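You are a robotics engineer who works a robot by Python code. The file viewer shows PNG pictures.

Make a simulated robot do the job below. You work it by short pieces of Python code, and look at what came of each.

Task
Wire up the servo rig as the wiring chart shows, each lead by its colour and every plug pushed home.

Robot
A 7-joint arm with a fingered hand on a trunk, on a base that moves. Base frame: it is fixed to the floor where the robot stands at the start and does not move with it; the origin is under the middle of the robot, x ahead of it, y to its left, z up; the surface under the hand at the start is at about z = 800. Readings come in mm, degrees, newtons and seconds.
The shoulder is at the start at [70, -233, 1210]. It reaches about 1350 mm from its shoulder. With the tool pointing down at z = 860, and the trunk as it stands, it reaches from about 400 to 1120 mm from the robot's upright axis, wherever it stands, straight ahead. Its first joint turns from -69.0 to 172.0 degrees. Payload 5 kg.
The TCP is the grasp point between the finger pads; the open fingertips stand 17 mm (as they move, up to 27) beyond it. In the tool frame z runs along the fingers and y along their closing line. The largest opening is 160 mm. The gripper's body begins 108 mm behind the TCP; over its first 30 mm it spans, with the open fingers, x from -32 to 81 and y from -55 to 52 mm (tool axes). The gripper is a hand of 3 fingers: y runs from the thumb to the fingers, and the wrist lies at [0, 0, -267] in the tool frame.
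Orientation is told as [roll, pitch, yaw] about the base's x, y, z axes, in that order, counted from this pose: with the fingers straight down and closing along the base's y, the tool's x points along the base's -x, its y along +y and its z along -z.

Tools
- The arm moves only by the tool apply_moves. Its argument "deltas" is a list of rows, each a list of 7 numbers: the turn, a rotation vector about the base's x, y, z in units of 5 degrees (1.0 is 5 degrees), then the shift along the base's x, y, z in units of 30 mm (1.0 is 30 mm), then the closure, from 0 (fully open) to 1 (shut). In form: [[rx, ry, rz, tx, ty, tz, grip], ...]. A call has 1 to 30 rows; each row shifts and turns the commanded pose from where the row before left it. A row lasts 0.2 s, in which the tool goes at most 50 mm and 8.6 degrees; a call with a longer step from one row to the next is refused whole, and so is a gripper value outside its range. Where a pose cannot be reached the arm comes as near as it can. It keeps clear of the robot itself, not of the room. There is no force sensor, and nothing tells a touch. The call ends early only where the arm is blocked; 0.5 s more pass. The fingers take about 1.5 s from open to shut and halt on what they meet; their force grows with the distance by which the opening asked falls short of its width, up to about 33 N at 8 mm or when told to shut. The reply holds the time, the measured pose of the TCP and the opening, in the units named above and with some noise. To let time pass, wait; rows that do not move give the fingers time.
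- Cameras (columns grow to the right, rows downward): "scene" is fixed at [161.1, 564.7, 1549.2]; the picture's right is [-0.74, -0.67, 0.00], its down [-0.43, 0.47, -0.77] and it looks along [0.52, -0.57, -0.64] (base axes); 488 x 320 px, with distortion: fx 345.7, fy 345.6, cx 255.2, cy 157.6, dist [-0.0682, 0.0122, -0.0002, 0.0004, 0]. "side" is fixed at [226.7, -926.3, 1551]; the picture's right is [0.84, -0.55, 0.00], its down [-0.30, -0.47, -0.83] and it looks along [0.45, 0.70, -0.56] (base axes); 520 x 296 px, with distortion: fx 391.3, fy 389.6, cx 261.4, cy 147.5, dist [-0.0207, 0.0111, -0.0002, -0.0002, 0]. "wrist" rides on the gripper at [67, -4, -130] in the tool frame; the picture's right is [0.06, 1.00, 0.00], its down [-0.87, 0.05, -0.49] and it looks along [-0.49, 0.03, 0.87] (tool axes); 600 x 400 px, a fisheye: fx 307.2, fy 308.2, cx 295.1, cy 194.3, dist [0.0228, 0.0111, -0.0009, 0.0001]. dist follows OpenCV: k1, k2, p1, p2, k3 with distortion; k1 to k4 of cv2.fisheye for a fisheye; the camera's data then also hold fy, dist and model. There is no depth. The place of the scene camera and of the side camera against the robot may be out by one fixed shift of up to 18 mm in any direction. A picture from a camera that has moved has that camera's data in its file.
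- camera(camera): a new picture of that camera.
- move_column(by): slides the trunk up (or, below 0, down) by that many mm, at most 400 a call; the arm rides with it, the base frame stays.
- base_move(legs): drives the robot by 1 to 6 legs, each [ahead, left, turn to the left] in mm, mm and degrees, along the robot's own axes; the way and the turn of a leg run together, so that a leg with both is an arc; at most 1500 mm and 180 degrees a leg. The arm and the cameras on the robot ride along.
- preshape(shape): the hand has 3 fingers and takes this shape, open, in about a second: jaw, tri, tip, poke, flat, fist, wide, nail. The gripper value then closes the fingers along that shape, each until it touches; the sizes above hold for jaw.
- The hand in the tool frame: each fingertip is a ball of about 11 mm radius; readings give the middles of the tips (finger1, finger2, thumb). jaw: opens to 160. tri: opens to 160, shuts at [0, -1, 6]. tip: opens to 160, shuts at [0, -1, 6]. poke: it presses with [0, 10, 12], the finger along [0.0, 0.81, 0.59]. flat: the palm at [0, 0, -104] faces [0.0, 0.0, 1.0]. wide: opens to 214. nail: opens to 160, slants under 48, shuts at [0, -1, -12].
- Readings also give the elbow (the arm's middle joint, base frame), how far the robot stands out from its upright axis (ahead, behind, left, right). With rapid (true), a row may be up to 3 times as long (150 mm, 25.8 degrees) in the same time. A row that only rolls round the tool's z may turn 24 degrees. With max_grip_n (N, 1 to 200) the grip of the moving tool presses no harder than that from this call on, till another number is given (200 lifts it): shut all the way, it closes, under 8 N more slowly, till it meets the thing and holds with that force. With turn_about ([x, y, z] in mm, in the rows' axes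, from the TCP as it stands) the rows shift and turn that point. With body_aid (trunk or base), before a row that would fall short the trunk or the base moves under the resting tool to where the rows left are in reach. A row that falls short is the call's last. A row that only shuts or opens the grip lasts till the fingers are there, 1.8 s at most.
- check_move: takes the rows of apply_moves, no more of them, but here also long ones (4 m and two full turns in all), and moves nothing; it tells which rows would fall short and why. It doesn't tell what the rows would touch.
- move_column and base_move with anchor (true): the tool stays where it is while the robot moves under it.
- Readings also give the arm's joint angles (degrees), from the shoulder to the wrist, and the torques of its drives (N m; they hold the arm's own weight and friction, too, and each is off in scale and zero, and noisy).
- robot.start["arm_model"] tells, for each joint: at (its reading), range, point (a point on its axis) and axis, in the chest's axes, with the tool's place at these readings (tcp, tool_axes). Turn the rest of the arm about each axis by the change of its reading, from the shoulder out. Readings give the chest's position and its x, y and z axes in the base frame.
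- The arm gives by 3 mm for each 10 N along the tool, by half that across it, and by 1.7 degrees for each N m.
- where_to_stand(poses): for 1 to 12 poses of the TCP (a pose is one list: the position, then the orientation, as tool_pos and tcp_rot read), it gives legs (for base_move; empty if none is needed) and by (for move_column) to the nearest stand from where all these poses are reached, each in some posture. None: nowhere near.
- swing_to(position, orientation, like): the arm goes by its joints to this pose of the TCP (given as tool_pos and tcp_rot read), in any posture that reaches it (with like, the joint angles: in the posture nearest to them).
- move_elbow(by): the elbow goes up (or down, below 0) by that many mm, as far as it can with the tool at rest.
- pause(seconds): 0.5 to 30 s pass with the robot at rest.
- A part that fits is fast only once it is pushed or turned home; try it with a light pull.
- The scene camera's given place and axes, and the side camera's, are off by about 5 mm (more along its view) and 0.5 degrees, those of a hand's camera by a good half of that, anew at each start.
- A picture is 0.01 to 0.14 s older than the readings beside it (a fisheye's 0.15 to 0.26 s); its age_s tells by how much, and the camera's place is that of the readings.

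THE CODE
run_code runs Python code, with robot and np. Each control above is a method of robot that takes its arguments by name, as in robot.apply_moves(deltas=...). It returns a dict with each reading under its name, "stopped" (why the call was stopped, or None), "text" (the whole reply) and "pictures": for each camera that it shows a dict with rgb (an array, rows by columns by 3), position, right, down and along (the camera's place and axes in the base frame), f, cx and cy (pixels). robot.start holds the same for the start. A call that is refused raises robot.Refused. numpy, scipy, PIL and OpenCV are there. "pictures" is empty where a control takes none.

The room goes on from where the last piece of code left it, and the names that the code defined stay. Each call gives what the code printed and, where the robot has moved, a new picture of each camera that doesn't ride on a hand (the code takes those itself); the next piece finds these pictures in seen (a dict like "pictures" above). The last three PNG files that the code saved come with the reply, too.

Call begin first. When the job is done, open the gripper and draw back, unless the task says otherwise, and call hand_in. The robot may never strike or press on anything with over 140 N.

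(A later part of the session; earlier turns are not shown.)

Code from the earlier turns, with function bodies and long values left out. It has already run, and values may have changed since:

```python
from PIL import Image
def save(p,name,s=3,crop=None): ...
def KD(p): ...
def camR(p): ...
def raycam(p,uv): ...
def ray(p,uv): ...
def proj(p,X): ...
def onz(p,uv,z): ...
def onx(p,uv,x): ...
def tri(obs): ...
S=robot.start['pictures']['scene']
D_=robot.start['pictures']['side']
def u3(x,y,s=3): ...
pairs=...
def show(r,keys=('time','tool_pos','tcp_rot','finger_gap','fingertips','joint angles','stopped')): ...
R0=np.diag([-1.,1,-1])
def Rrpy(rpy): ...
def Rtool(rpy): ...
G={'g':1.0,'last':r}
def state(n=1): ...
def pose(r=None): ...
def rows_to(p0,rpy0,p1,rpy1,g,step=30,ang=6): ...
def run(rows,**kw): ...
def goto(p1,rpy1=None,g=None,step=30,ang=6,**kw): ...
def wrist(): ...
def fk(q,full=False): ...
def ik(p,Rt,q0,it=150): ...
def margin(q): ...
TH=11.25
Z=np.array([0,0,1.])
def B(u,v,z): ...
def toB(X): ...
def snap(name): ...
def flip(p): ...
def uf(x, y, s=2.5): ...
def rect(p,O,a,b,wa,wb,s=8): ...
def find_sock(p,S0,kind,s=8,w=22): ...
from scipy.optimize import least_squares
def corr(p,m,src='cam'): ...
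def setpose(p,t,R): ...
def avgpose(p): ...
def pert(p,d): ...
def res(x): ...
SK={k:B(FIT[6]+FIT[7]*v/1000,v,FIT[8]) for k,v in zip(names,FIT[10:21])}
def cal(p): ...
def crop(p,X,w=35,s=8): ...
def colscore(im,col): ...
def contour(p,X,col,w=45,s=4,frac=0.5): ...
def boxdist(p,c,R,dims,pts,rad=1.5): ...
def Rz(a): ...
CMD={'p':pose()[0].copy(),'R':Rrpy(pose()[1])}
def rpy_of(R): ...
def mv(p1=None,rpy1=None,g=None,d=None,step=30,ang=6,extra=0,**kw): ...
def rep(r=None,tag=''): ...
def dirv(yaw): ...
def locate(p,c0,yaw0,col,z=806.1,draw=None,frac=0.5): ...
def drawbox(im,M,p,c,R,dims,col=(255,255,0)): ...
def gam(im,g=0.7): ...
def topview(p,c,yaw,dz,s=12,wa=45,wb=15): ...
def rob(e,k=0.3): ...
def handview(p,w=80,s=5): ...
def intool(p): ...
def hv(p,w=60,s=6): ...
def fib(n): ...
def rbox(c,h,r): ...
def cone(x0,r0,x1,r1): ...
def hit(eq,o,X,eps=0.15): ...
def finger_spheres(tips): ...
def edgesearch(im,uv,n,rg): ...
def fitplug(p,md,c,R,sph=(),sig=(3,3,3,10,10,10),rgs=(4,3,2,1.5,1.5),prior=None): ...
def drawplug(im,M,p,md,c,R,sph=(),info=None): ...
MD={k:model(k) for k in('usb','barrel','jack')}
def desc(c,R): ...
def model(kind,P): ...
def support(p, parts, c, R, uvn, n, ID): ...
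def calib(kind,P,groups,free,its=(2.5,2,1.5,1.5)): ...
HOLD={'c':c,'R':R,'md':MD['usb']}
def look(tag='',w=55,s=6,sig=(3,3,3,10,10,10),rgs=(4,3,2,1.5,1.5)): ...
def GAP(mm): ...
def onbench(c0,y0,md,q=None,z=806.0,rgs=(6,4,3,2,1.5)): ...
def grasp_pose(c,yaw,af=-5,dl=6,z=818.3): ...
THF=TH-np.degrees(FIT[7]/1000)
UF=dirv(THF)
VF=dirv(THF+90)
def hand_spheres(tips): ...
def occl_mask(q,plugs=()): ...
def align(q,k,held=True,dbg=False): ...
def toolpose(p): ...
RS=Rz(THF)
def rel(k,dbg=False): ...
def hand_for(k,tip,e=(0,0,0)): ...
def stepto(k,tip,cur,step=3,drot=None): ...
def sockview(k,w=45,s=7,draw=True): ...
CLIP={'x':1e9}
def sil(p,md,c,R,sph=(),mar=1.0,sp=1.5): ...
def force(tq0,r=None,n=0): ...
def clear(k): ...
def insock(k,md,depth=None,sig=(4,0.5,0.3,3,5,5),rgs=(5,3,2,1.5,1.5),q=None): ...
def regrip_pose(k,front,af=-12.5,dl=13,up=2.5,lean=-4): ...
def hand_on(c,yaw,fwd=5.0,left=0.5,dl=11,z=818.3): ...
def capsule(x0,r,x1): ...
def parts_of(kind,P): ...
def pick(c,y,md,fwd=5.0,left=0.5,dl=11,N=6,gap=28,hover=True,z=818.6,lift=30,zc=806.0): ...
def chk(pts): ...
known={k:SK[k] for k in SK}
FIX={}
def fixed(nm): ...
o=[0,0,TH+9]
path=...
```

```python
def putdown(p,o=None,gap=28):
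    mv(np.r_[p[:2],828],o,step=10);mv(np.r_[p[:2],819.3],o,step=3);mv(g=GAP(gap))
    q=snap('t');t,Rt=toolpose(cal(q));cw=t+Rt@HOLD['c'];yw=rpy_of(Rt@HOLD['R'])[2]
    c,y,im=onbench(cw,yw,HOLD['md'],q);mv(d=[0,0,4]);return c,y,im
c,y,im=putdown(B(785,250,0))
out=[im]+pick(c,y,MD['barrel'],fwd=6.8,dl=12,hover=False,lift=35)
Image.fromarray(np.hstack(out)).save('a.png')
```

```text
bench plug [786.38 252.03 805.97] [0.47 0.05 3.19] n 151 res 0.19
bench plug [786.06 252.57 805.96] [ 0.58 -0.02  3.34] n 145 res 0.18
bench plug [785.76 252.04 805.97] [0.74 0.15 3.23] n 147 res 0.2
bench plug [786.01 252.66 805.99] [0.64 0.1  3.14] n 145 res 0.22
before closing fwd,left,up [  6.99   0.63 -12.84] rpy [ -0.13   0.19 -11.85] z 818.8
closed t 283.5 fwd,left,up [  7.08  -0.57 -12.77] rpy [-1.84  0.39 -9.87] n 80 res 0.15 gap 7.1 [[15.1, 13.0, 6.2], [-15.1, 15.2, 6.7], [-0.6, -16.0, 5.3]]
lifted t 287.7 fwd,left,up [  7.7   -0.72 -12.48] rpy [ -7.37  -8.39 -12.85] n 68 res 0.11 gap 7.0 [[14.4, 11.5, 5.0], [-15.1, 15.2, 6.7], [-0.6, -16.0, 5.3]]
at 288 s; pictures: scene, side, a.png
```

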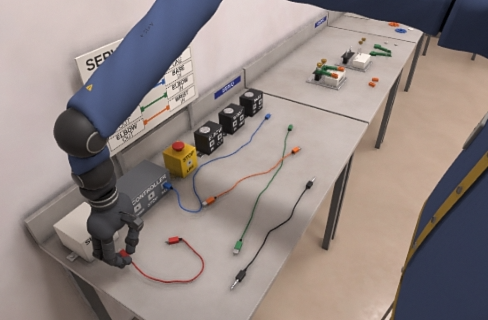

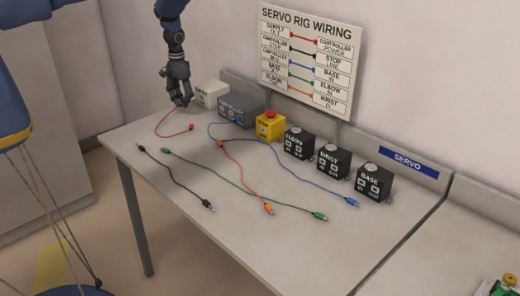

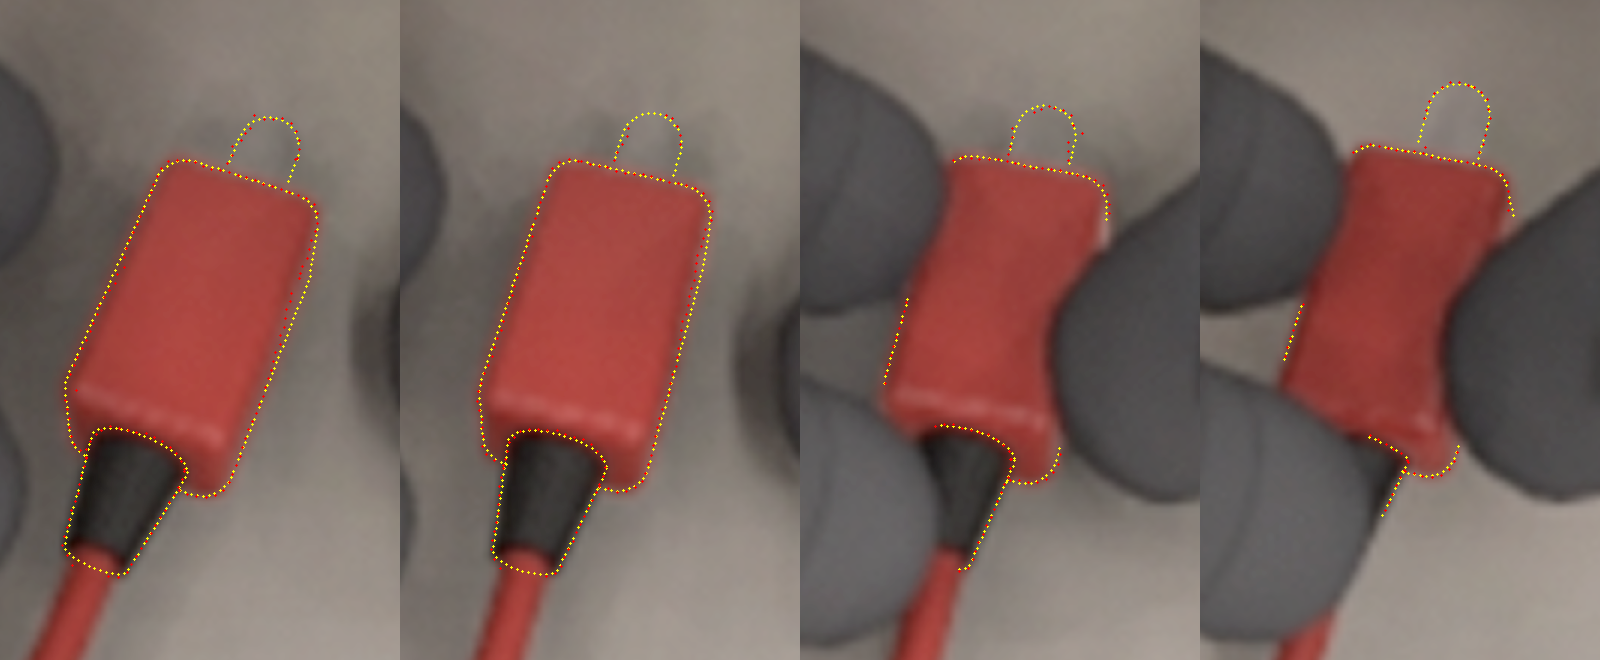

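```python
SG=(1.5,1.5,0.4,4,4,4)
def clipfor(depth):
    md=HOLD['md'];CLIP['x']=1e9 if depth<-1.5 else max(13.5,md['tip']-max(depth,0)-4.5)
def approach(k,e_des,up=0.2):
    out=[];CLIP['x']=1e9
    t,o=hand_for(k,[-16,0,up],e_des);print('hand',toB(t),o)
    mv(t,o,step=12,ang=4);out.append(look(sig=SG));tip,e=rel(k)
    dr=rpy_of(Rrpy(e_des)@Rrpy(e).T)
    stepto(k,[-5,0,up],tip,drot=dr*0.8);look(sig=SG);tip,e=rel(k);out.append(sockview(k))
    stepto(k,[-2,0,up],tip);look(sig=SG);tip,e=rel(k)
    tq=[G['last']['joint torques']]+[robot.pause(seconds=0.5)['joint torques'] for i in range(2)];G['tq0']=np.mean(tq,0)
    out.append(sockview(k));G['tip']=tip
    return [o_[:630] for o_ in out]
def feed(k,d,side=None):
    tip=G['tip'];side=np.zeros(2) if side is None else np.array(side,float)
    mv(d=UF*d+VF*side[0]+Z*side[1],step=2);clipfor(tip[0]+d);look(sig=(1.5,1.5,0.3,4,4,4));tip,e=rel(k);G['tip']=tip;F=force(G['tq0']);G['F']=F
    print('   F',F,'finger,thumb',clear(k)[1:,0]);return sockview(k)
out=approach('sup',[-6,-4.5,0])
Image.fromarray(np.hstack(out)).save('a.png')
```

```text
hand [827.4  249.33 852.89] [ 2.2   3.49 24.19]
 t 289.5 fwd,left,up [  7.91  -0.84 -12.39] rpy [ -8.26 -11.47 -14.35] n 67 res 0.23 gap 6.7 [[14.4, 11.5, 5.0], [-15.1, 15.2, 6.7], [0.1, -14.9, 5.2]]
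   tip(fwd,left,up) [-17.82  -0.07   1.31] rpy [-7.04 -7.97 -1.64] | hand-cmd [-2.    0.67 -0.37] al [-0.12 -0.2   0.16] 0.19 36119 tq [51.53, 6.01, 16.66, -8.24, 0.79, 0.6, -0.81]
 t 291.7 fwd,left,up [  7.79  -0.54 -12.29] rpy [ -4.83  -9.4  -12.89] n 65 res 0.2 gap 6.7 [[14.4, 11.5, 5.0], [-15.1, 15.2, 6.7], [0.1, -14.9, 5.2]]
   tip(fwd,left,up) [-5.91  0.41 -0.27] rpy [-2.7  -3.22  1.08] | hand-cmd [-2.81  0.31 -0.2 ] al [-0.61  0.8   0.07] 0.19 22304 tq [52.56, 4.6, 16.74, -8.01, 0.82, 0.83, -0.79]
 t 292.8 fwd,left,up [  7.73  -1.07 -12.1 ] rpy [ -8.35 -10.58 -15.48] n 61 res 0.15 gap 6.7 [[14.4, 11.5, 5.0], [-15.1, 15.2, 6.7], [0.1, -14.9, 5.2]]
   tip(fwd,left,up) [-2.33 -1.61  1.04] rpy [-6.51 -4.21 -1.56] | hand-cmd [-3.16  0.27  0.11] al [0.26 1.15 0.49] 0.2 18585 tq [53.2, 4.19, 16.72, -8.1, 0.7, 0.85, -0.74]
at 294 s; pictures: scene, side, a.png
```

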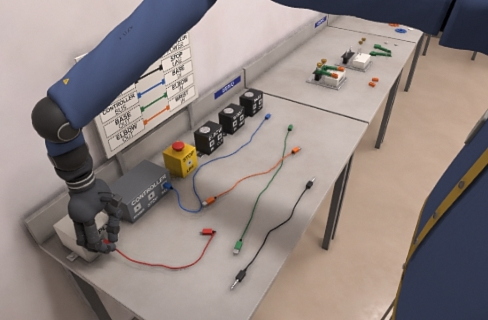

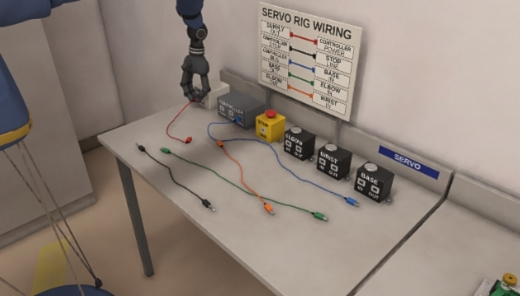

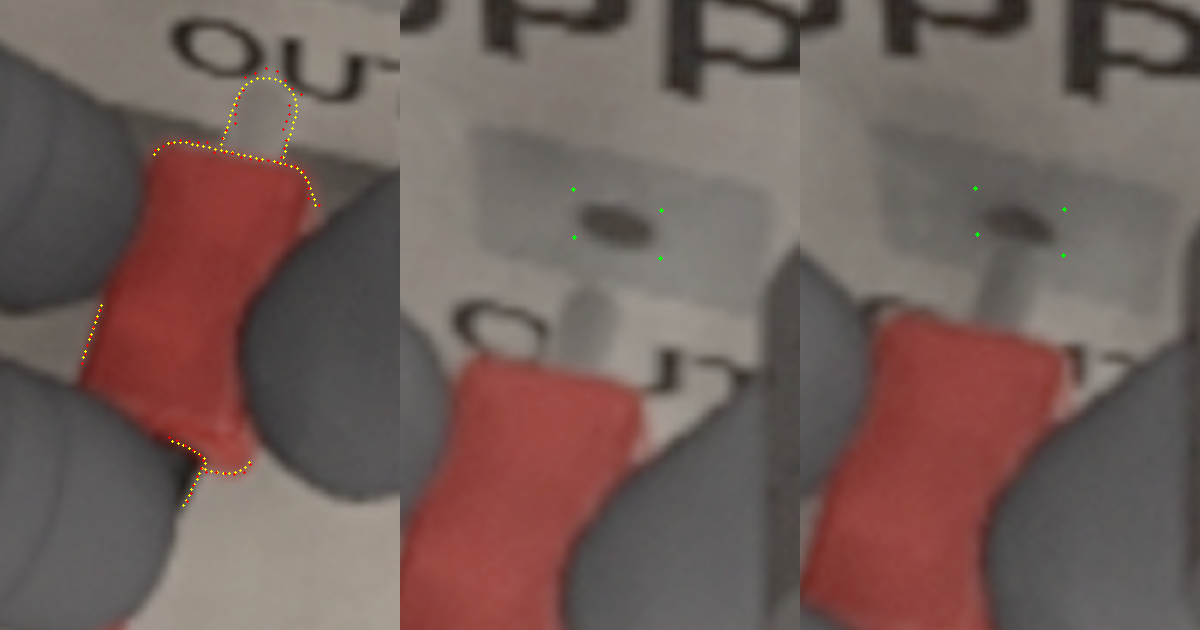

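```python
CLIP['x']=13.2
q=G['q'];qt=intool(q);sph=finger_spheres(q['tips'])
c_,R_=R0@[7.8,-0.7,-12.4],R0@Rrpy([-7,-9.5,-13.3])
c,R,info=fitplug(qt,HOLD['md'],c_,R_,sph,sig=(1,1,0.3,2,2,2),rgs=(2,1.5,1.5));HOLD['c'],HOLD['R']=c,R;print(*desc(c,R),info['res'],info['sd'])
tip,e=rel('sup');G['tip']=tip
CLIP['x']=1e9
im,M=crop(qt,np.array([-18,-3,10.]),40,11);im=gam(im,0.6);im2=im.copy();drawplug(im2,M,qt,HOLD['md'],c,R,sph,info)
Image.fromarray(np.hstack([im[::-1,::-1][:,100:-100],im2[::-1,::-1][:,100:-100]])).save('a.png')
```

```text
fwd,left,up [  7.8   -0.9  -12.24] rpy [ -7.   -10.16 -14.67] 0.14907357851220504 [0.16 0.11 0.26 1.59 1.04 0.7 ]
   tip(fwd,left,up) [-2.3  -1.11  0.76] rpy [-5.06 -3.82 -0.75] | hand-cmd [-3.17  0.27  0.11] al [0.26 1.15 0.49] 0.2 18597 tq [53.2, 4.19, 16.72, -8.1, 0.7, 0.85, -0.74]
at 294 s; pictures: a.png
```

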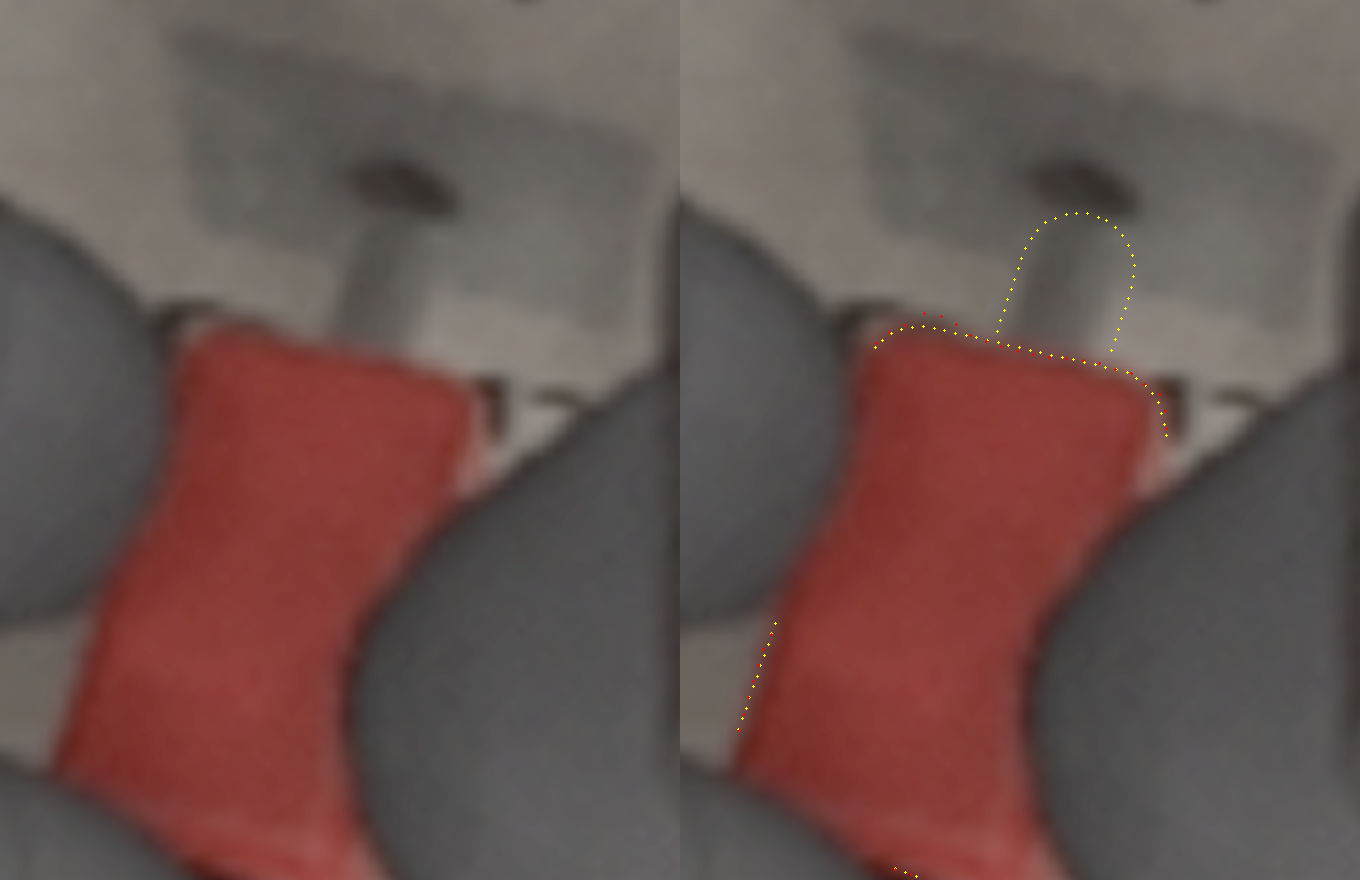

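```python
def clipfor(depth): CLIP['x']=13.2
out=[feed('sup',2.5,[0.7,-0.5])]
for i in range(3):
    out.append(feed('sup',2))
    if G['F'][0]>8: break
Image.fromarray(np.hstack(out)).save('a.png')
```

```text
t 294.9 fwd,left,up [  7.77  -0.81 -12.16] rpy [ -9.02 -11.46 -14.31] n 46 res 0.11 gap 6.7 [[14.4, 11.5, 5.0], [-15.1, 15.2, 6.7], [0.1, -14.9, 5.2]]
   tip(fwd,left,up) [-0.05  0.04  1.03] rpy [-7.02 -5.14 -0.52] | hand-cmd [-3.35  0.55  0.28] al [0.35 0.06 1.12] 0.2 16327 tq [52.2, 4.85, 17.01, -9.77, 0.95, 0.5, -0.72]
   F [ 1.26  0.5  -0.8 ] finger,thumb [-18.6  -25.87]
 t 295.8 fwd,left,up [  7.64  -0.63 -12.15] rpy [ -9.22 -11.91 -14.32] n 43 res 0.1 gap 6.5 [[14.4, 11.5, 5.0], [-15.1, 15.2, 6.7], [0.1, -14.9, 5.2]]
   tip(fwd,left,up) [ 1.   -0.07  1.12] rpy [-7.28 -5.54 -0.51] | hand-cmd [-4.1   0.31  0.18] al [-0.41  0.41  0.35] 0.19 13825 tq [52.84, 5.26, 16.67, -10.96, 0.85, 0.0, -0.82]
   F [ 2.9  -0.11 -1.05] finger,thumb [-17.36 -24.61]
 t 296.9 fwd,left,up [  7.24  -0.56 -12.16] rpy [-10.61 -12.63 -14.76] n 43 res 0.1 gap 6.7 [[14.4, 11.5, 5.0], [-15.1, 15.2, 6.7], [0.1, -14.9, 5.2]]
   tip(fwd,left,up) [ 2.25 -0.03  1.01] rpy [-8.67 -6.15 -0.86] | hand-cmd [-4.39  0.51 -0.2 ] al [0.05 0.49 0.68] 0.19 12946 tq [55.31, 5.17, 15.99, -12.93, 1.47, -0.85, -0.72]
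   F [ 6.34  0.83 -1.26] finger,thumb [-15.7  -22.89]
 t 298.0 fwd,left,up [  6.98  -0.41 -12.2 ] rpy [-11.21 -12.02 -14.89] n 42 res 0.15 gap 6.4 [[14.4, 11.5, 5.0], [-15.1, 15.2, 6.7], [0.1, -14.9, 5.2]]
   tip(fwd,left,up) [2.71 0.09 0.87] rpy [-9.24 -5.45 -1.17] | hand-cmd [-5.66  0.67 -0.04] al [-0.1   0.48  0.95] 0.18 12132 tq [56.95, 7.82, 15.68, -14.9, 1.74, -1.53, -0.94]
   F [ 9.13  0.79 -0.98] finger,thumb [-14.91 -22.21]
at 298 s; pictures: scene, side, a.png
```

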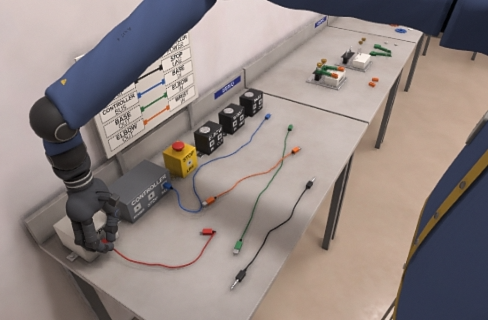

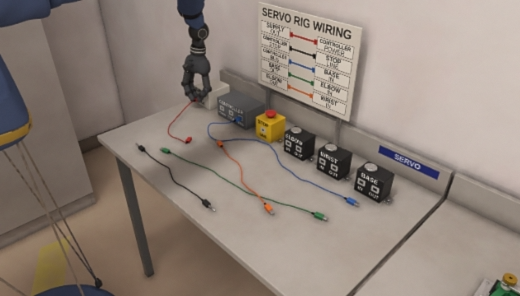

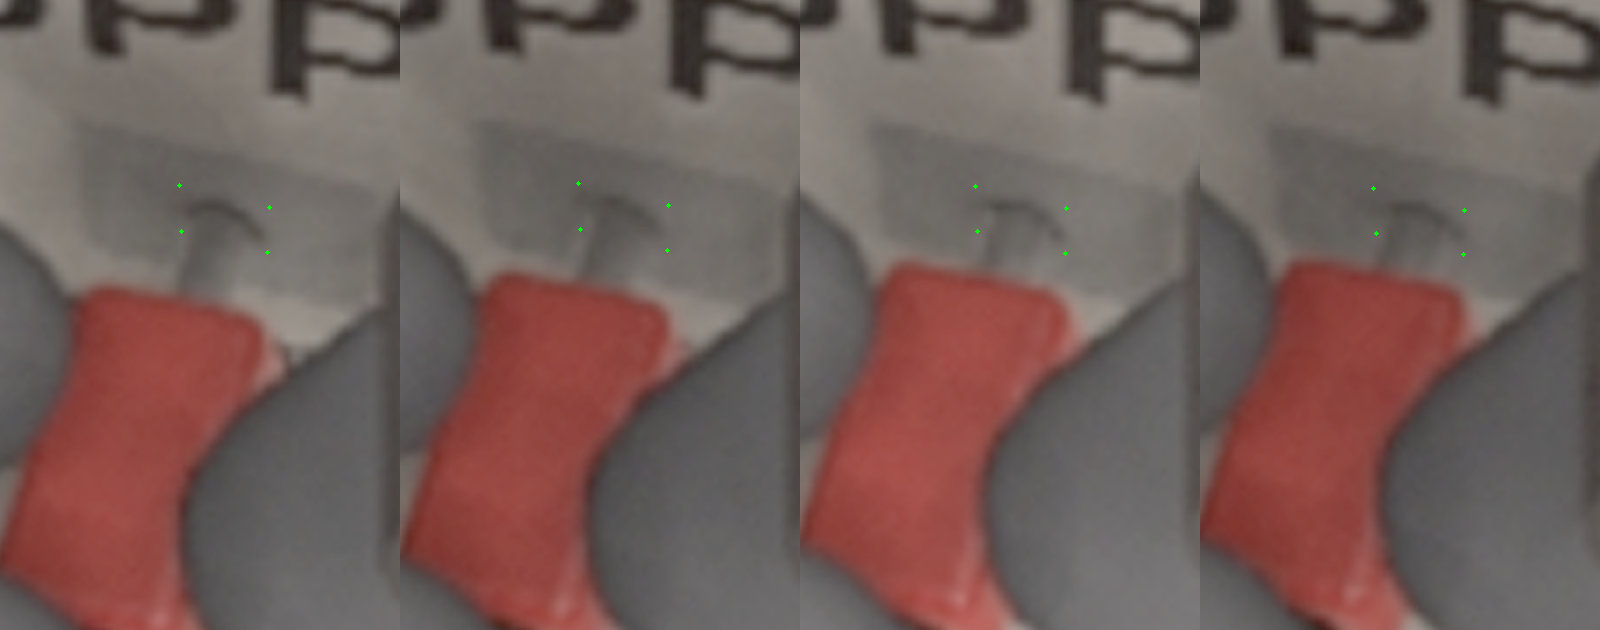

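```python
out=[]
tip=G['tip'];stepto('sup',tip+[0,0,-0.7],tip,drot=[0,4,1]);out.append(feed('sup',0))
out.append(feed('sup',1.5))
Image.fromarray(np.hstack(out)).save('a.png');save(gam(flip(G['q'])[80:300,150:450],0.55),'b.png',4)
```

```text
t 299.6 fwd,left,up [  7.64  -0.18 -12.14] rpy [-10.27 -12.87 -14.98] n 38 res 0.11 gap 6.1 [[14.4, 11.5, 5.0], [-15.1, 15.2, 6.7], [0.1, -13.8, 5.1]]
   tip(fwd,left,up) [1.97 0.19 1.21] rpy [-8.42 -3.02 -1.15] | hand-cmd [-7.16  0.85  0.34] al [ 0.59 -0.03  0.3 ] 0.19 12806 tq [60.74, 8.9, 14.93, -19.14, 3.23, -3.52, -1.55]
   F [17.17  2.72 -2.65] finger,thumb [-16.04 -23.44]
 t 300.5 fwd,left,up [  7.46   0.06 -12.14] rpy [-10.51 -13.49 -14.8 ] n 39 res 0.11 gap 6.1 [[14.4, 11.5, 5.0], [-15.5, 15.9, 7.2], [0.1, -13.8, 5.1]]
   tip(fwd,left,up) [1.87 0.18 1.61] rpy [-8.68 -3.78 -1.22] | hand-cmd [-8.54  0.72  0.4 ] al [0.59 0.31 0.57] 0.19 13052 tq [61.36, 10.29, 13.42, -21.17, 3.79, -4.48, -1.72]
   F [20.77  3.2  -4.94] finger,thumb [-15.7  -23.36]
at 301 s; pictures: scene, side, a.png, b.png
```

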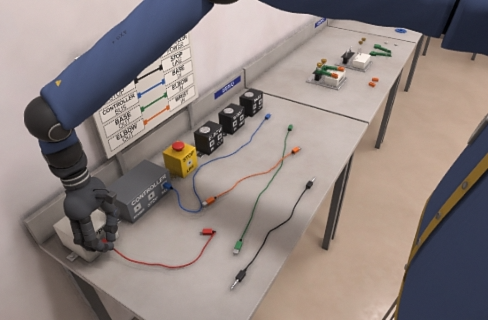

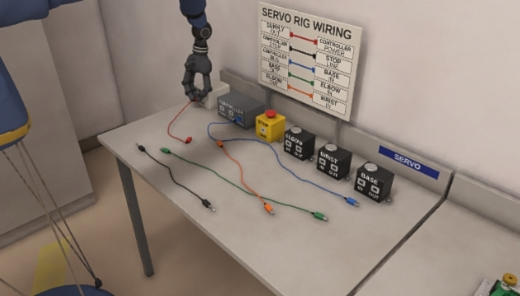

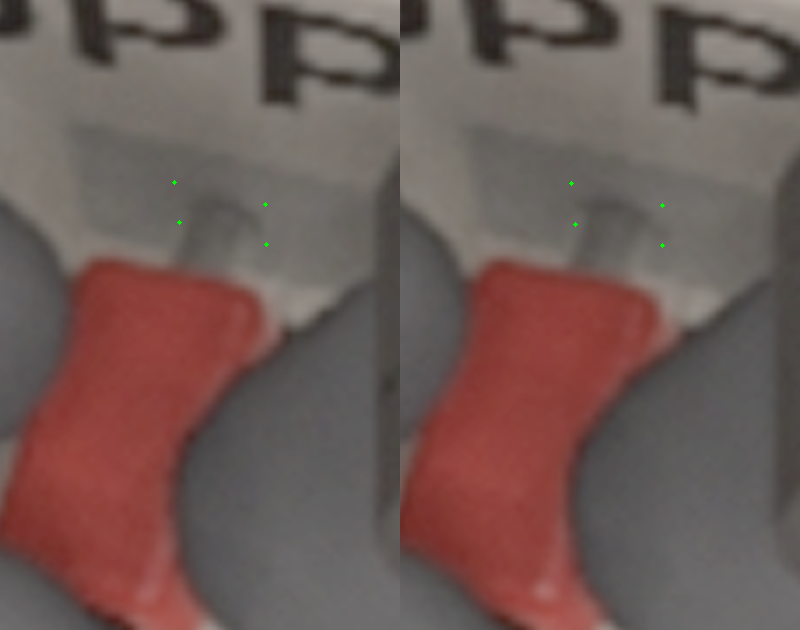

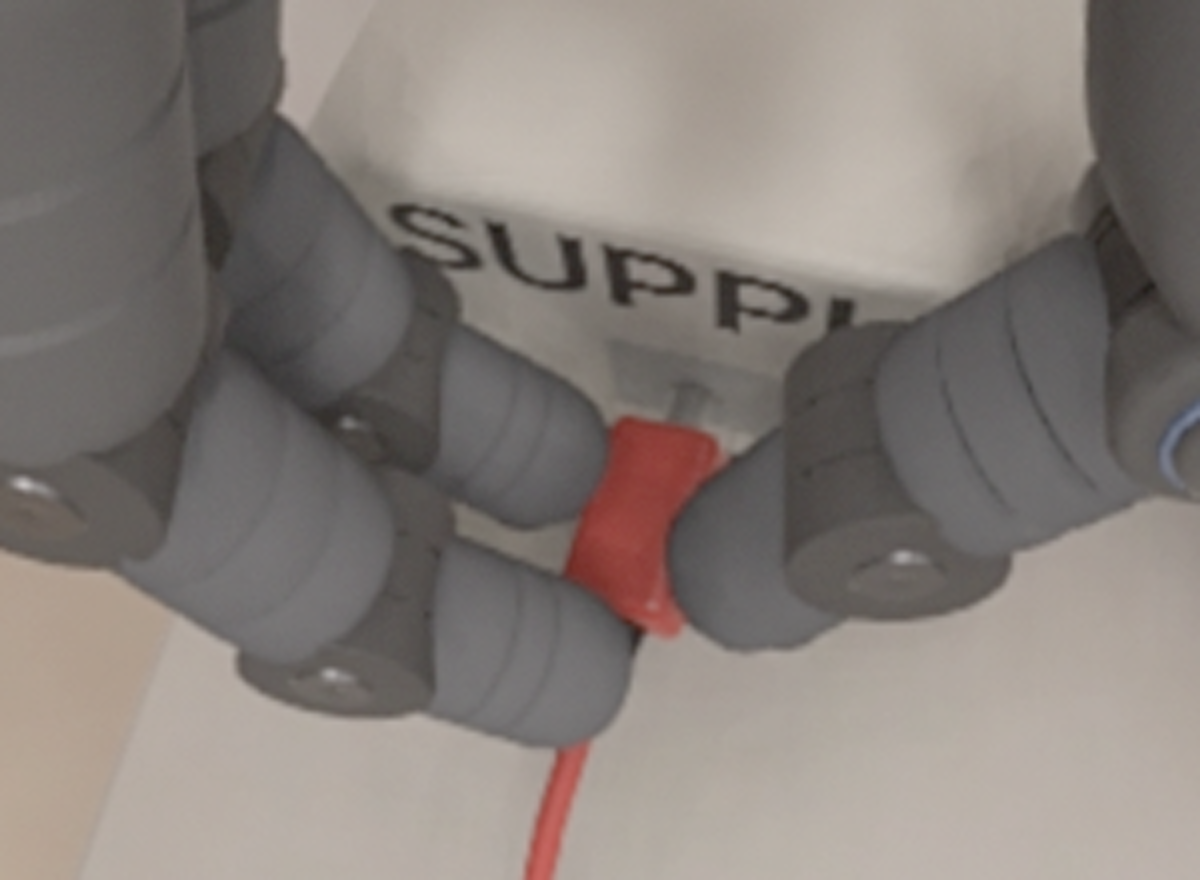

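```python
out=[]
mv(d=-UF*5.0,step=3);out.append(feed('sup',0));print(rpy_of(RS.T@G['Rt']@R0))
tip=G['tip'];stepto('sup',[min(tip[0],1.0),0,0.3],tip,drot=[0,-8,0]);out.append(feed('sup',0));print(rpy_of(RS.T@G['Rt']@R0))
for i in range(2):
    out.append(feed('sup',2))
    if G['F'][0]>8: break
Image.fromarray(np.hstack(out)).save('a.png')
```

```text
t 302.1 fwd,left,up [  7.62  -0.12 -12.03] rpy [-11.29 -13.08 -15.4 ] n 40 res 0.1 gap 6.1 [[14.4, 11.5, 5.0], [-15.5, 15.9, 7.2], [0.1, -13.8, 5.1]]
   tip(fwd,left,up) [1.14 0.08 1.19] rpy [-9.5  -2.88 -1.01] | hand-cmd [-4.38  0.57  0.3 ] al [-0.52  0.37  0.39] 0.19 13030 tq [54.75, 5.52, 14.98, -13.61, 1.98, -0.91, -1.28]
   F [ 6.96  1.81 -2.7 ] finger,thumb [-16.87 -24.07]
[ 4.48  9.34 15.01]
 t 304.4 fwd,left,up [  7.35  -0.06 -12.04] rpy [-11.51 -15.78 -15.28] n 40 res 0.08 gap 6.2 [[14.4, 11.5, 5.0], [-15.5, 15.9, 7.2], [0.1, -13.8, 5.1]]
   tip(fwd,left,up) [1.55 0.32 1.15] rpy [ -9.62 -13.19  -0.44] | hand-cmd [-3.25  0.62  0.31] al [-0.15  0.69 -0.14] 0.18 14204 tq [53.71, 6.01, 16.39, -10.14, 1.05, -0.14, -0.74]
   F [ 3.5   0.31 -1.13] finger,thumb [-16.44 -23.56]
[ 2.46  2.01 15.35]
 t 305.4 fwd,left,up [  6.87   0.08 -12.17] rpy [-12.82 -18.33 -15.7 ] n 37 res 0.09 gap 6.2 [[14.4, 11.5, 5.0], [-15.5, 15.9, 7.2], [0.1, -13.9, 3.9]]
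   tip(fwd,left,up) [ 1.51 -0.04  1.82] rpy [-10.97 -15.65  -0.9 ] | hand-cmd [-4.53  0.43  0.17] al [-0.15  0.95 -0.2 ] 0.18 13447 tq [55.01, 6.54, 15.67, -13.28, 1.21, -0.98, -0.87]
   F [ 6.7   0.16 -1.69] finger,thumb [-15.73 -22.76]
 t 306.5 fwd,left,up [  5.92   0.34 -12.5 ] rpy [-13.98 -20.06 -15.59] n 35 res 0.11 gap 6.6 [[14.4, 11.5, 5.0], [-15.5, 15.9, 7.2], [0.1, -13.9, 3.9]]
   tip(fwd,left,up) [1.7  0.32 1.97] rpy [-12.13 -17.41  -0.97] | hand-cmd [-5.15  0.83 -0.05] al [0.21 0.03 0.78] 0.19 13253 tq [56.24, 7.48, 15.94, -13.5, 1.46, -1.61, -0.79]
   F [ 8.9   0.4  -1.89] finger,thumb [-14.31 -21.41]
at 307 s; pictures: scene, side, a.png
```

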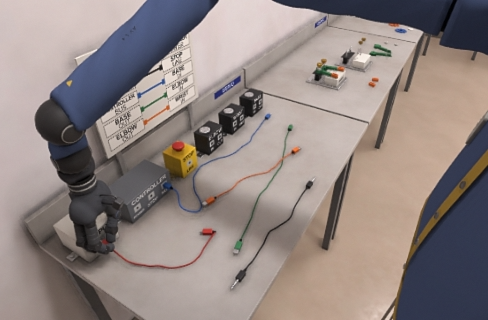

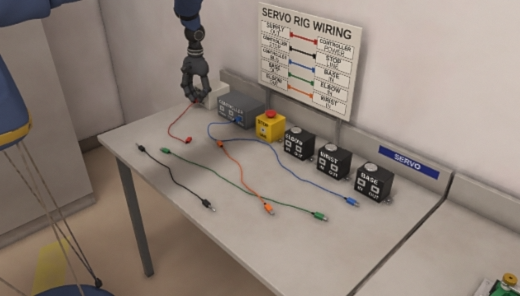

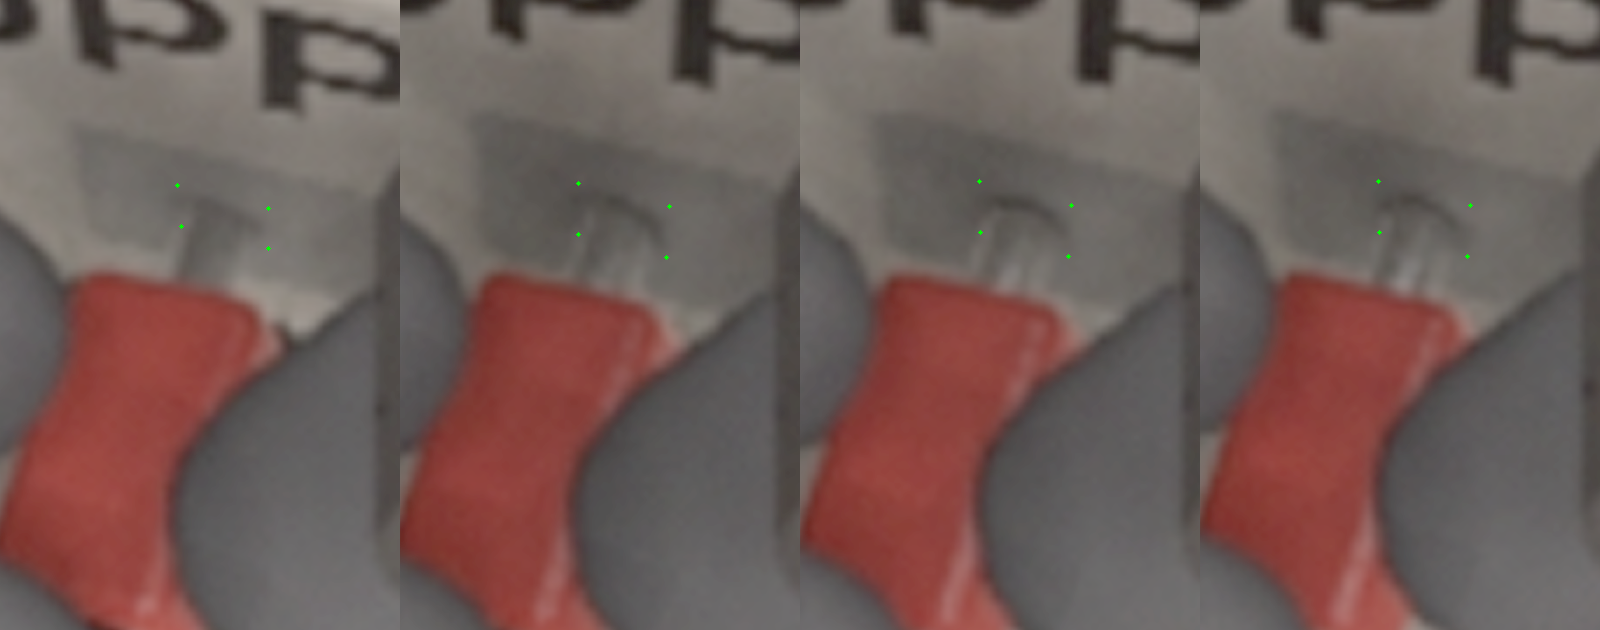

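```python
mv(d=-UF*4,step=2);feed('sup',0);mv(d=-UF*3,step=2);feed('sup',0);mv(d=-UF*12,step=4);CLIP['x']=1e9
c,y,im=putdown(B(780,250,0),[0,0,THF+14])
def pick(c,y,md,fwd=5.0,left=0.5,dl=11,N=6,gap=28,hover=True,z=818.6,lift=30,zc=806.0,shut=1.0):
    out=[];CLIP['x']=1e9
    gp,go=hand_on(c,y,fwd,left,dl,z)
    if hover: mv(gp+[0,0,25],go,GAP(gap),ang=8)
    for h in (7,0):
        c,y,im=onbench(c,y,md,z=zc);t,Rt=toolpose(cal(G['q']));off=t-CMD['p']
        gp,go=hand_on(c,y,fwd,left,dl,z);mv(gp+[0,0,h]-off,go,GAP(gap),step=6)
    c,y,im=onbench(c,y,md,z=zc);out.append(im);t,Rt=toolpose(cal(G['q']))
    HOLD.update(c=Rt.T@(c-t),R=Rt.T@Rz(y),md=md);print('before closing',*desc(HOLD['c'],HOLD['R']),'z',t[2].round(1))
    mv(g=shut,max_grip_n=N);robot.pause(seconds=1);out.append(look('closed',sig=(3,3,0.3,2,2,10)))
    if lift:
        mv(d=[0,0,8],step=4);mv(d=[0,0,lift-8],step=7);robot.pause(seconds=1);out.append(look('lifted',sig=(2,2,0.7,8,8,8)))
    return out
out=[im]+pick(c,y,MD['barrel'],fwd=13,left=-3,dl=16,hover=False,lift=35,N=8,shut=GAP(6.5))
Image.fromarray(np.hstack(out)).save('a.png')
```

```text
t 308.3 fwd,left,up [  6.36   0.06 -12.38] rpy [-14.33 -18.82 -15.53] n 38 res 0.18 gap 6.6 [[14.4, 11.5, 5.0], [-15.5, 15.9, 7.2], [0.1, -13.9, 3.9]]
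   tip(fwd,left,up) [0.38 0.06 2.35] rpy [-12.5  -16.28  -0.73] | hand-cmd [-3.12  0.61  0.65] al [0.26 0.92 0.16] 0.18 14450 tq [52.43, 4.3, 16.66, -7.88, 0.66, 0.75, -0.7]
   F [ 0.06 -0.05 -0.34] finger,thumb [-16.32 -23.34]
 t 309.9 fwd,left,up [  6.56  -0.11 -12.29] rpy [-13.76 -20.8  -16.65] n 30 res 0.12 gap 6.5 [[15.1, 9.7, 4.7], [-15.5, 15.9, 7.2], [0.1, -13.9, 3.9]]
   tip(fwd,left,up) [-2.37 -0.73  2.9 ] rpy [-11.97 -18.19  -1.88] | hand-cmd [-2.88  0.36  0.4 ] al [0.05 0.25 0.21] 0.18 17283 tq [51.04, 4.78, 16.68, -8.72, 0.83, 0.73, -0.85]
   F [ 0.32  0.38 -1.77] finger,thumb [-19.08 -26.1 ]
bench plug [786.96 251.16 805.99] [0.27 0.05 6.04] n 143 res 0.17
bench plug [787.75 251.35 806.05] [ 0.2  -0.15  5.94] n 145 res 0.16
bench plug [786.44 250.59 806.01] [-0.03  0.06  5.59] n 143 res 0.16
bench plug [787.55 251.37 805.97] [0.4  0.21 5.93] n 146 res 0.23
before closing fwd,left,up [ 13.41  -2.48 -12.42] rpy [  0.27   0.29 -15.64] z 818.3
closed t 322.2 fwd,left,up [ 14.91  -0.83 -12.37] rpy [ -3.58   1.12 -13.86] n 86 res 0.17 gap 11.8 [[15.1, 13.4, 4.7], [-14.7, 16.4, 6.7], [-0.4, -14.6, 2.7]]
lifted t 325.8 fwd,left,up [ 14.44  -0.83 -11.99] rpy [ -5.32   2.54 -14.06] n 84 res 0.16 gap 11.8 [[15.1, 13.4, 4.7], [-14.7, 16.4, 6.7], [-0.4, -14.6, 2.7]]
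at 326 s; pictures: scene, side, a.png
```

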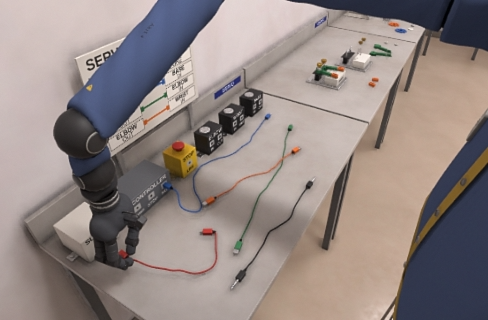

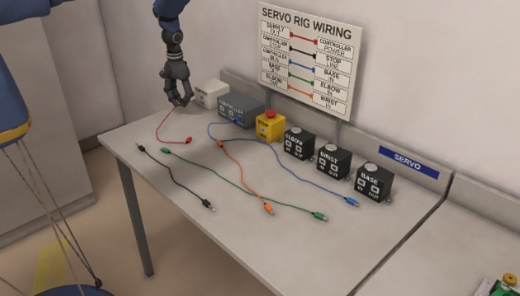

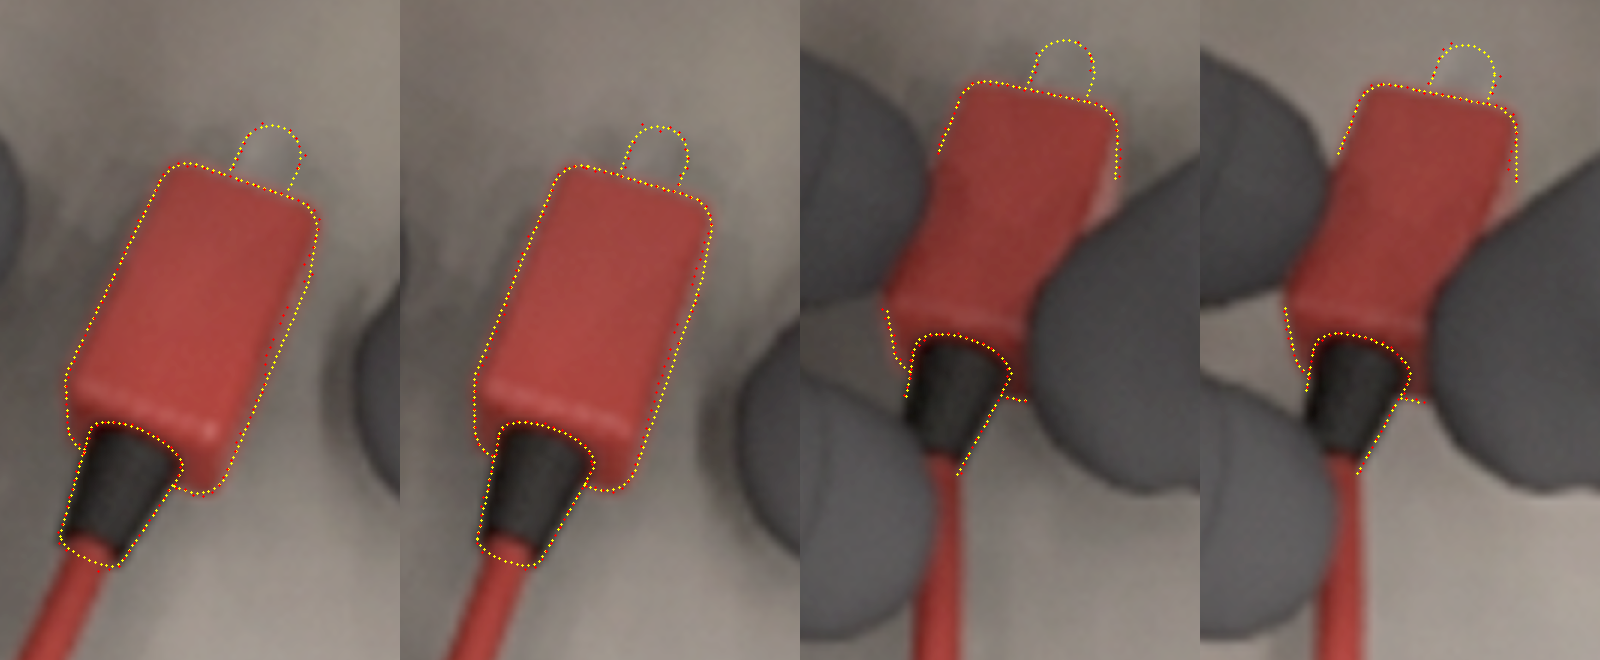

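```python
def approach(k,e_des,up=0.2,pin=False):
    out=[];CLIP['x']=1e9
    t,o=hand_for(k,[-40,0,up+3],e_des);mv(t,o,step=12,ang=4);out.append(look(sig=SG))
    if not pin: CLIP['x']=13.2
    t,o=hand_for(k,[-14,0,up],e_des);print('hand',toB(t),o)
    mv(t,o,step=8,ang=4);look(sig=(1,1,0.3,2,2,2),rgs=(2,1.5,1.5));tip,e=rel(k)
    dr=rpy_of(Rrpy(e_des)@Rrpy(e).T)
    stepto(k,[-5,0,up],tip,drot=dr*0.6);look(sig=(1,1,0.3,2,2,2),rgs=(2,1.5,1.5));tip,e=rel(k);out.append(sockview(k))
    stepto(k,[-2,0,up],tip);look(sig=(1,1,0.3,2,2,2),rgs=(2,1.5,1.5));tip,e=rel(k)
    tq=[G['last']['joint torques']]+[robot.pause(seconds=0.5)['joint torques'] for i in range(2)];G['tq0']=np.mean(tq,0)
    out.append(sockview(k));G['tip']=tip
    return [o_[:630] for o_ in out]
out=approach('sup',[-5,0,0],up=0.3)
Image.fromarray(np.hstack(out)).save('a.png')
```

```text
t 327.1 fwd,left,up [ 14.45  -0.87 -11.98] rpy [ -5.37   2.18 -14.2 ] n 89 res 0.18 gap 11.7 [[15.1, 13.4, 4.7], [-14.7, 16.4, 6.7], [-0.4, -14.6, 2.7]]
hand [821.46 247.9  853.22] [-0.17 -2.21 25.32]
 t 328.6 fwd,left,up [ 14.51  -0.85 -11.99] rpy [ -5.1    2.19 -14.07] n 74 res 0.15 gap 11.7 [[15.1, 13.4, 4.7], [-14.7, 16.4, 6.7], [-0.4, -14.6, 2.7]]
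   tip(fwd,left,up) [-16.1    0.46   1.07] rpy [-5.12 -0.26 -0.02] | hand-cmd [-2.2   0.56  0.62] al [-0.39 -0.02  0.18] 0.15 33164 tq [50.19, 4.33, 17.26, -7.55, 0.72, 0.26, -0.9]
 t 330.3 fwd,left,up [ 14.52  -0.73 -11.96] rpy [ -5.56   2.13 -13.66] n 74 res 0.13 gap 11.7 [[15.1, 13.4, 4.7], [-14.7, 16.4, 6.7], [-0.4, -14.6, 2.7]]
   tip(fwd,left,up) [-4.86 -0.16 -0.14] rpy [-5.6  -0.25  0.4 ] | hand-cmd [-2.06  0.14  0.08] al [-0.12  1.08  0.25] 0.17 24866 tq [50.95, 4.42, 17.37, -7.55, 0.86, 0.22, -0.68]
 t 331.2 fwd,left,up [ 14.5   -0.76 -11.97] rpy [ -5.74   2.31 -13.79] n 73 res 0.15 gap 11.7 [[15.1, 13.4, 4.7], [-14.7, 16.4, 6.7], [-0.4, -14.6, 2.7]]
   tip(fwd,left,up) [-2.21  0.    0.53] rpy [-5.77 -0.18  0.24] | hand-cmd [-2.29  0.24  0.32] al [-0.11  0.29  0.15] 0.17 21676 tq [51.48, 4.5, 17.35, -7.07, 0.7, 0.23, -0.79]
at 332 s; pictures: scene, side, a.png
```

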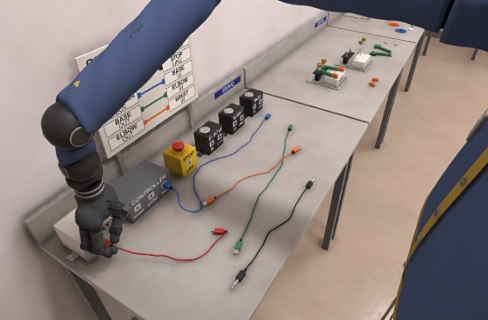

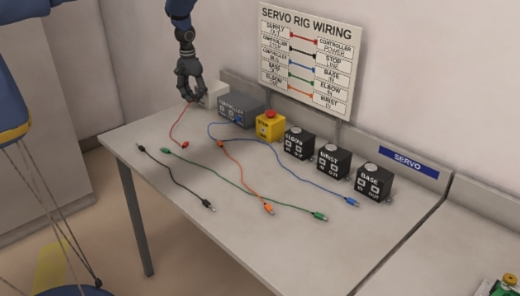

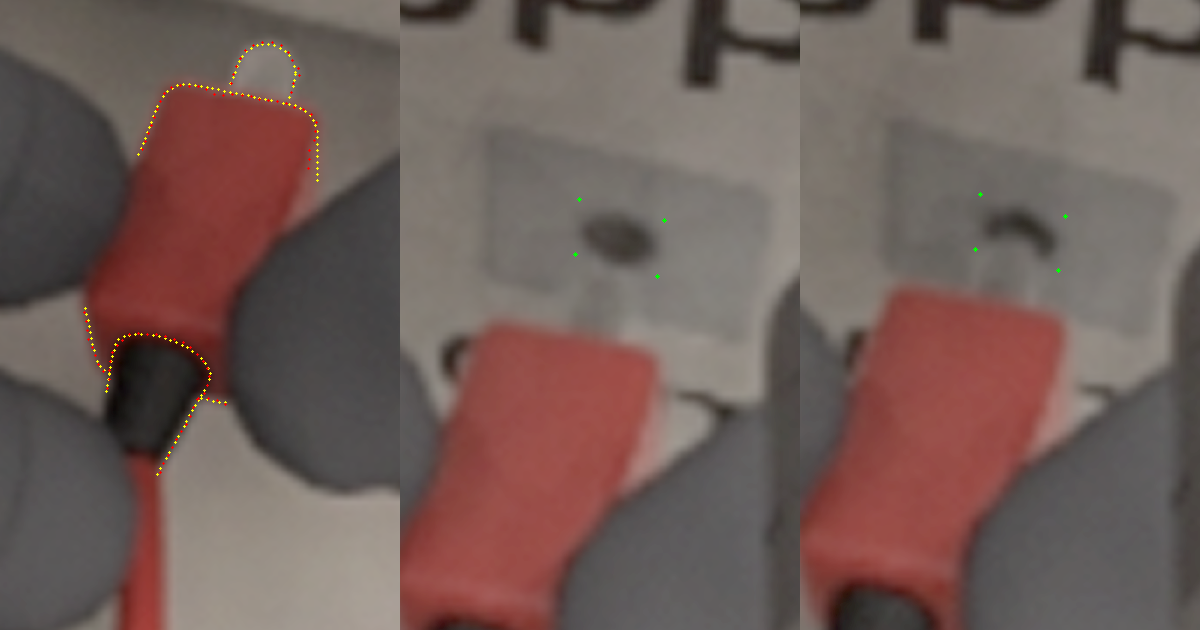

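```python
out=[]
for i in range(4):
    out.append(feed('sup',2.5 if i==0 else 2))
    if G['F'][0]>8: break
Image.fromarray(np.hstack(out)).save('a.png')
```

```text
t 333.4 fwd,left,up [ 14.15  -0.82 -12.02] rpy [ -7.4    3.26 -13.63] n 74 res 0.14 gap 11.7 [[15.1, 13.4, 4.7], [-14.7, 16.4, 6.7], [-0.4, -14.6, 2.7]]
   tip(fwd,left,up) [ 0.12 -0.13  0.49] rpy [-7.36  0.83  0.38] | hand-cmd [-2.12  0.18  0.76] al [0.03 0.61 0.74] 0.17 19646 tq [51.65, 4.22, 17.48, -8.14, 0.91, 0.18, -0.78]
   F [ 0.55  0.51 -0.33] finger,thumb [-26.19 -32.72]
 t 334.5 fwd,left,up [ 14.17  -0.72 -12.07] rpy [ -7.1    2.05 -13.64] n 75 res 0.15 gap 11.7 [[15.1, 13.4, 4.7], [-14.7, 16.4, 6.7], [-0.4, -14.6, 2.7]]
   tip(fwd,left,up) [ 1.65 -0.11  0.31] rpy [-7.08 -0.41  0.41] | hand-cmd [-2.58  0.08  0.13] al [-0.36  0.01  1.24] 0.18 18497 tq [52.16, 5.49, 17.5, -9.56, 0.99, -0.24, -0.95]
   F [ 2.2   0.44 -0.59] finger,thumb [-24.67 -31.18]
 t 335.7 fwd,left,up [ 13.92  -0.78 -11.95] rpy [ -8.02   1.64 -14.42] n 74 res 0.14 gap 11.7 [[15.1, 13.4, 4.7], [-14.7, 16.4, 6.7], [-0.4, -14.6, 2.7]]
   tip(fwd,left,up) [ 3.04 -0.24  0.39] rpy [-7.91 -0.74 -0.4 ] | hand-cmd [-2.95  0.39 -0.02] al [-0.35  1.09  0.01] 0.16 16339 tq [53.22, 5.48, 17.7, -9.65, 1.08, -0.96, -0.75]
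   F [ 4.51  0.39 -0.87] finger,thumb [-23.04 -29.56]
 t 337.0 fwd,left,up [ 13.7   -0.92 -11.85] rpy [ -8.76   1.35 -15.43] n 72 res 0.11 gap 11.7 [[15.1, 13.4, 4.7], [-14.7, 16.4, 6.7], [-0.4, -14.6, 2.7]]
   tip(fwd,left,up) [ 3.89 -0.31  0.4 ] rpy [-8.69 -0.92 -1.41] | hand-cmd [-3.89  0.92 -0.13] al [-0.55  0.04  0.33] 0.17 15644 tq [54.22, 6.25, 17.22, -11.99, 1.48, -1.45, -0.8]
   F [ 6.74  1.02 -1.54] finger,thumb [-21.99 -28.5 ]
at 337 s; pictures: scene, side, a.png
```

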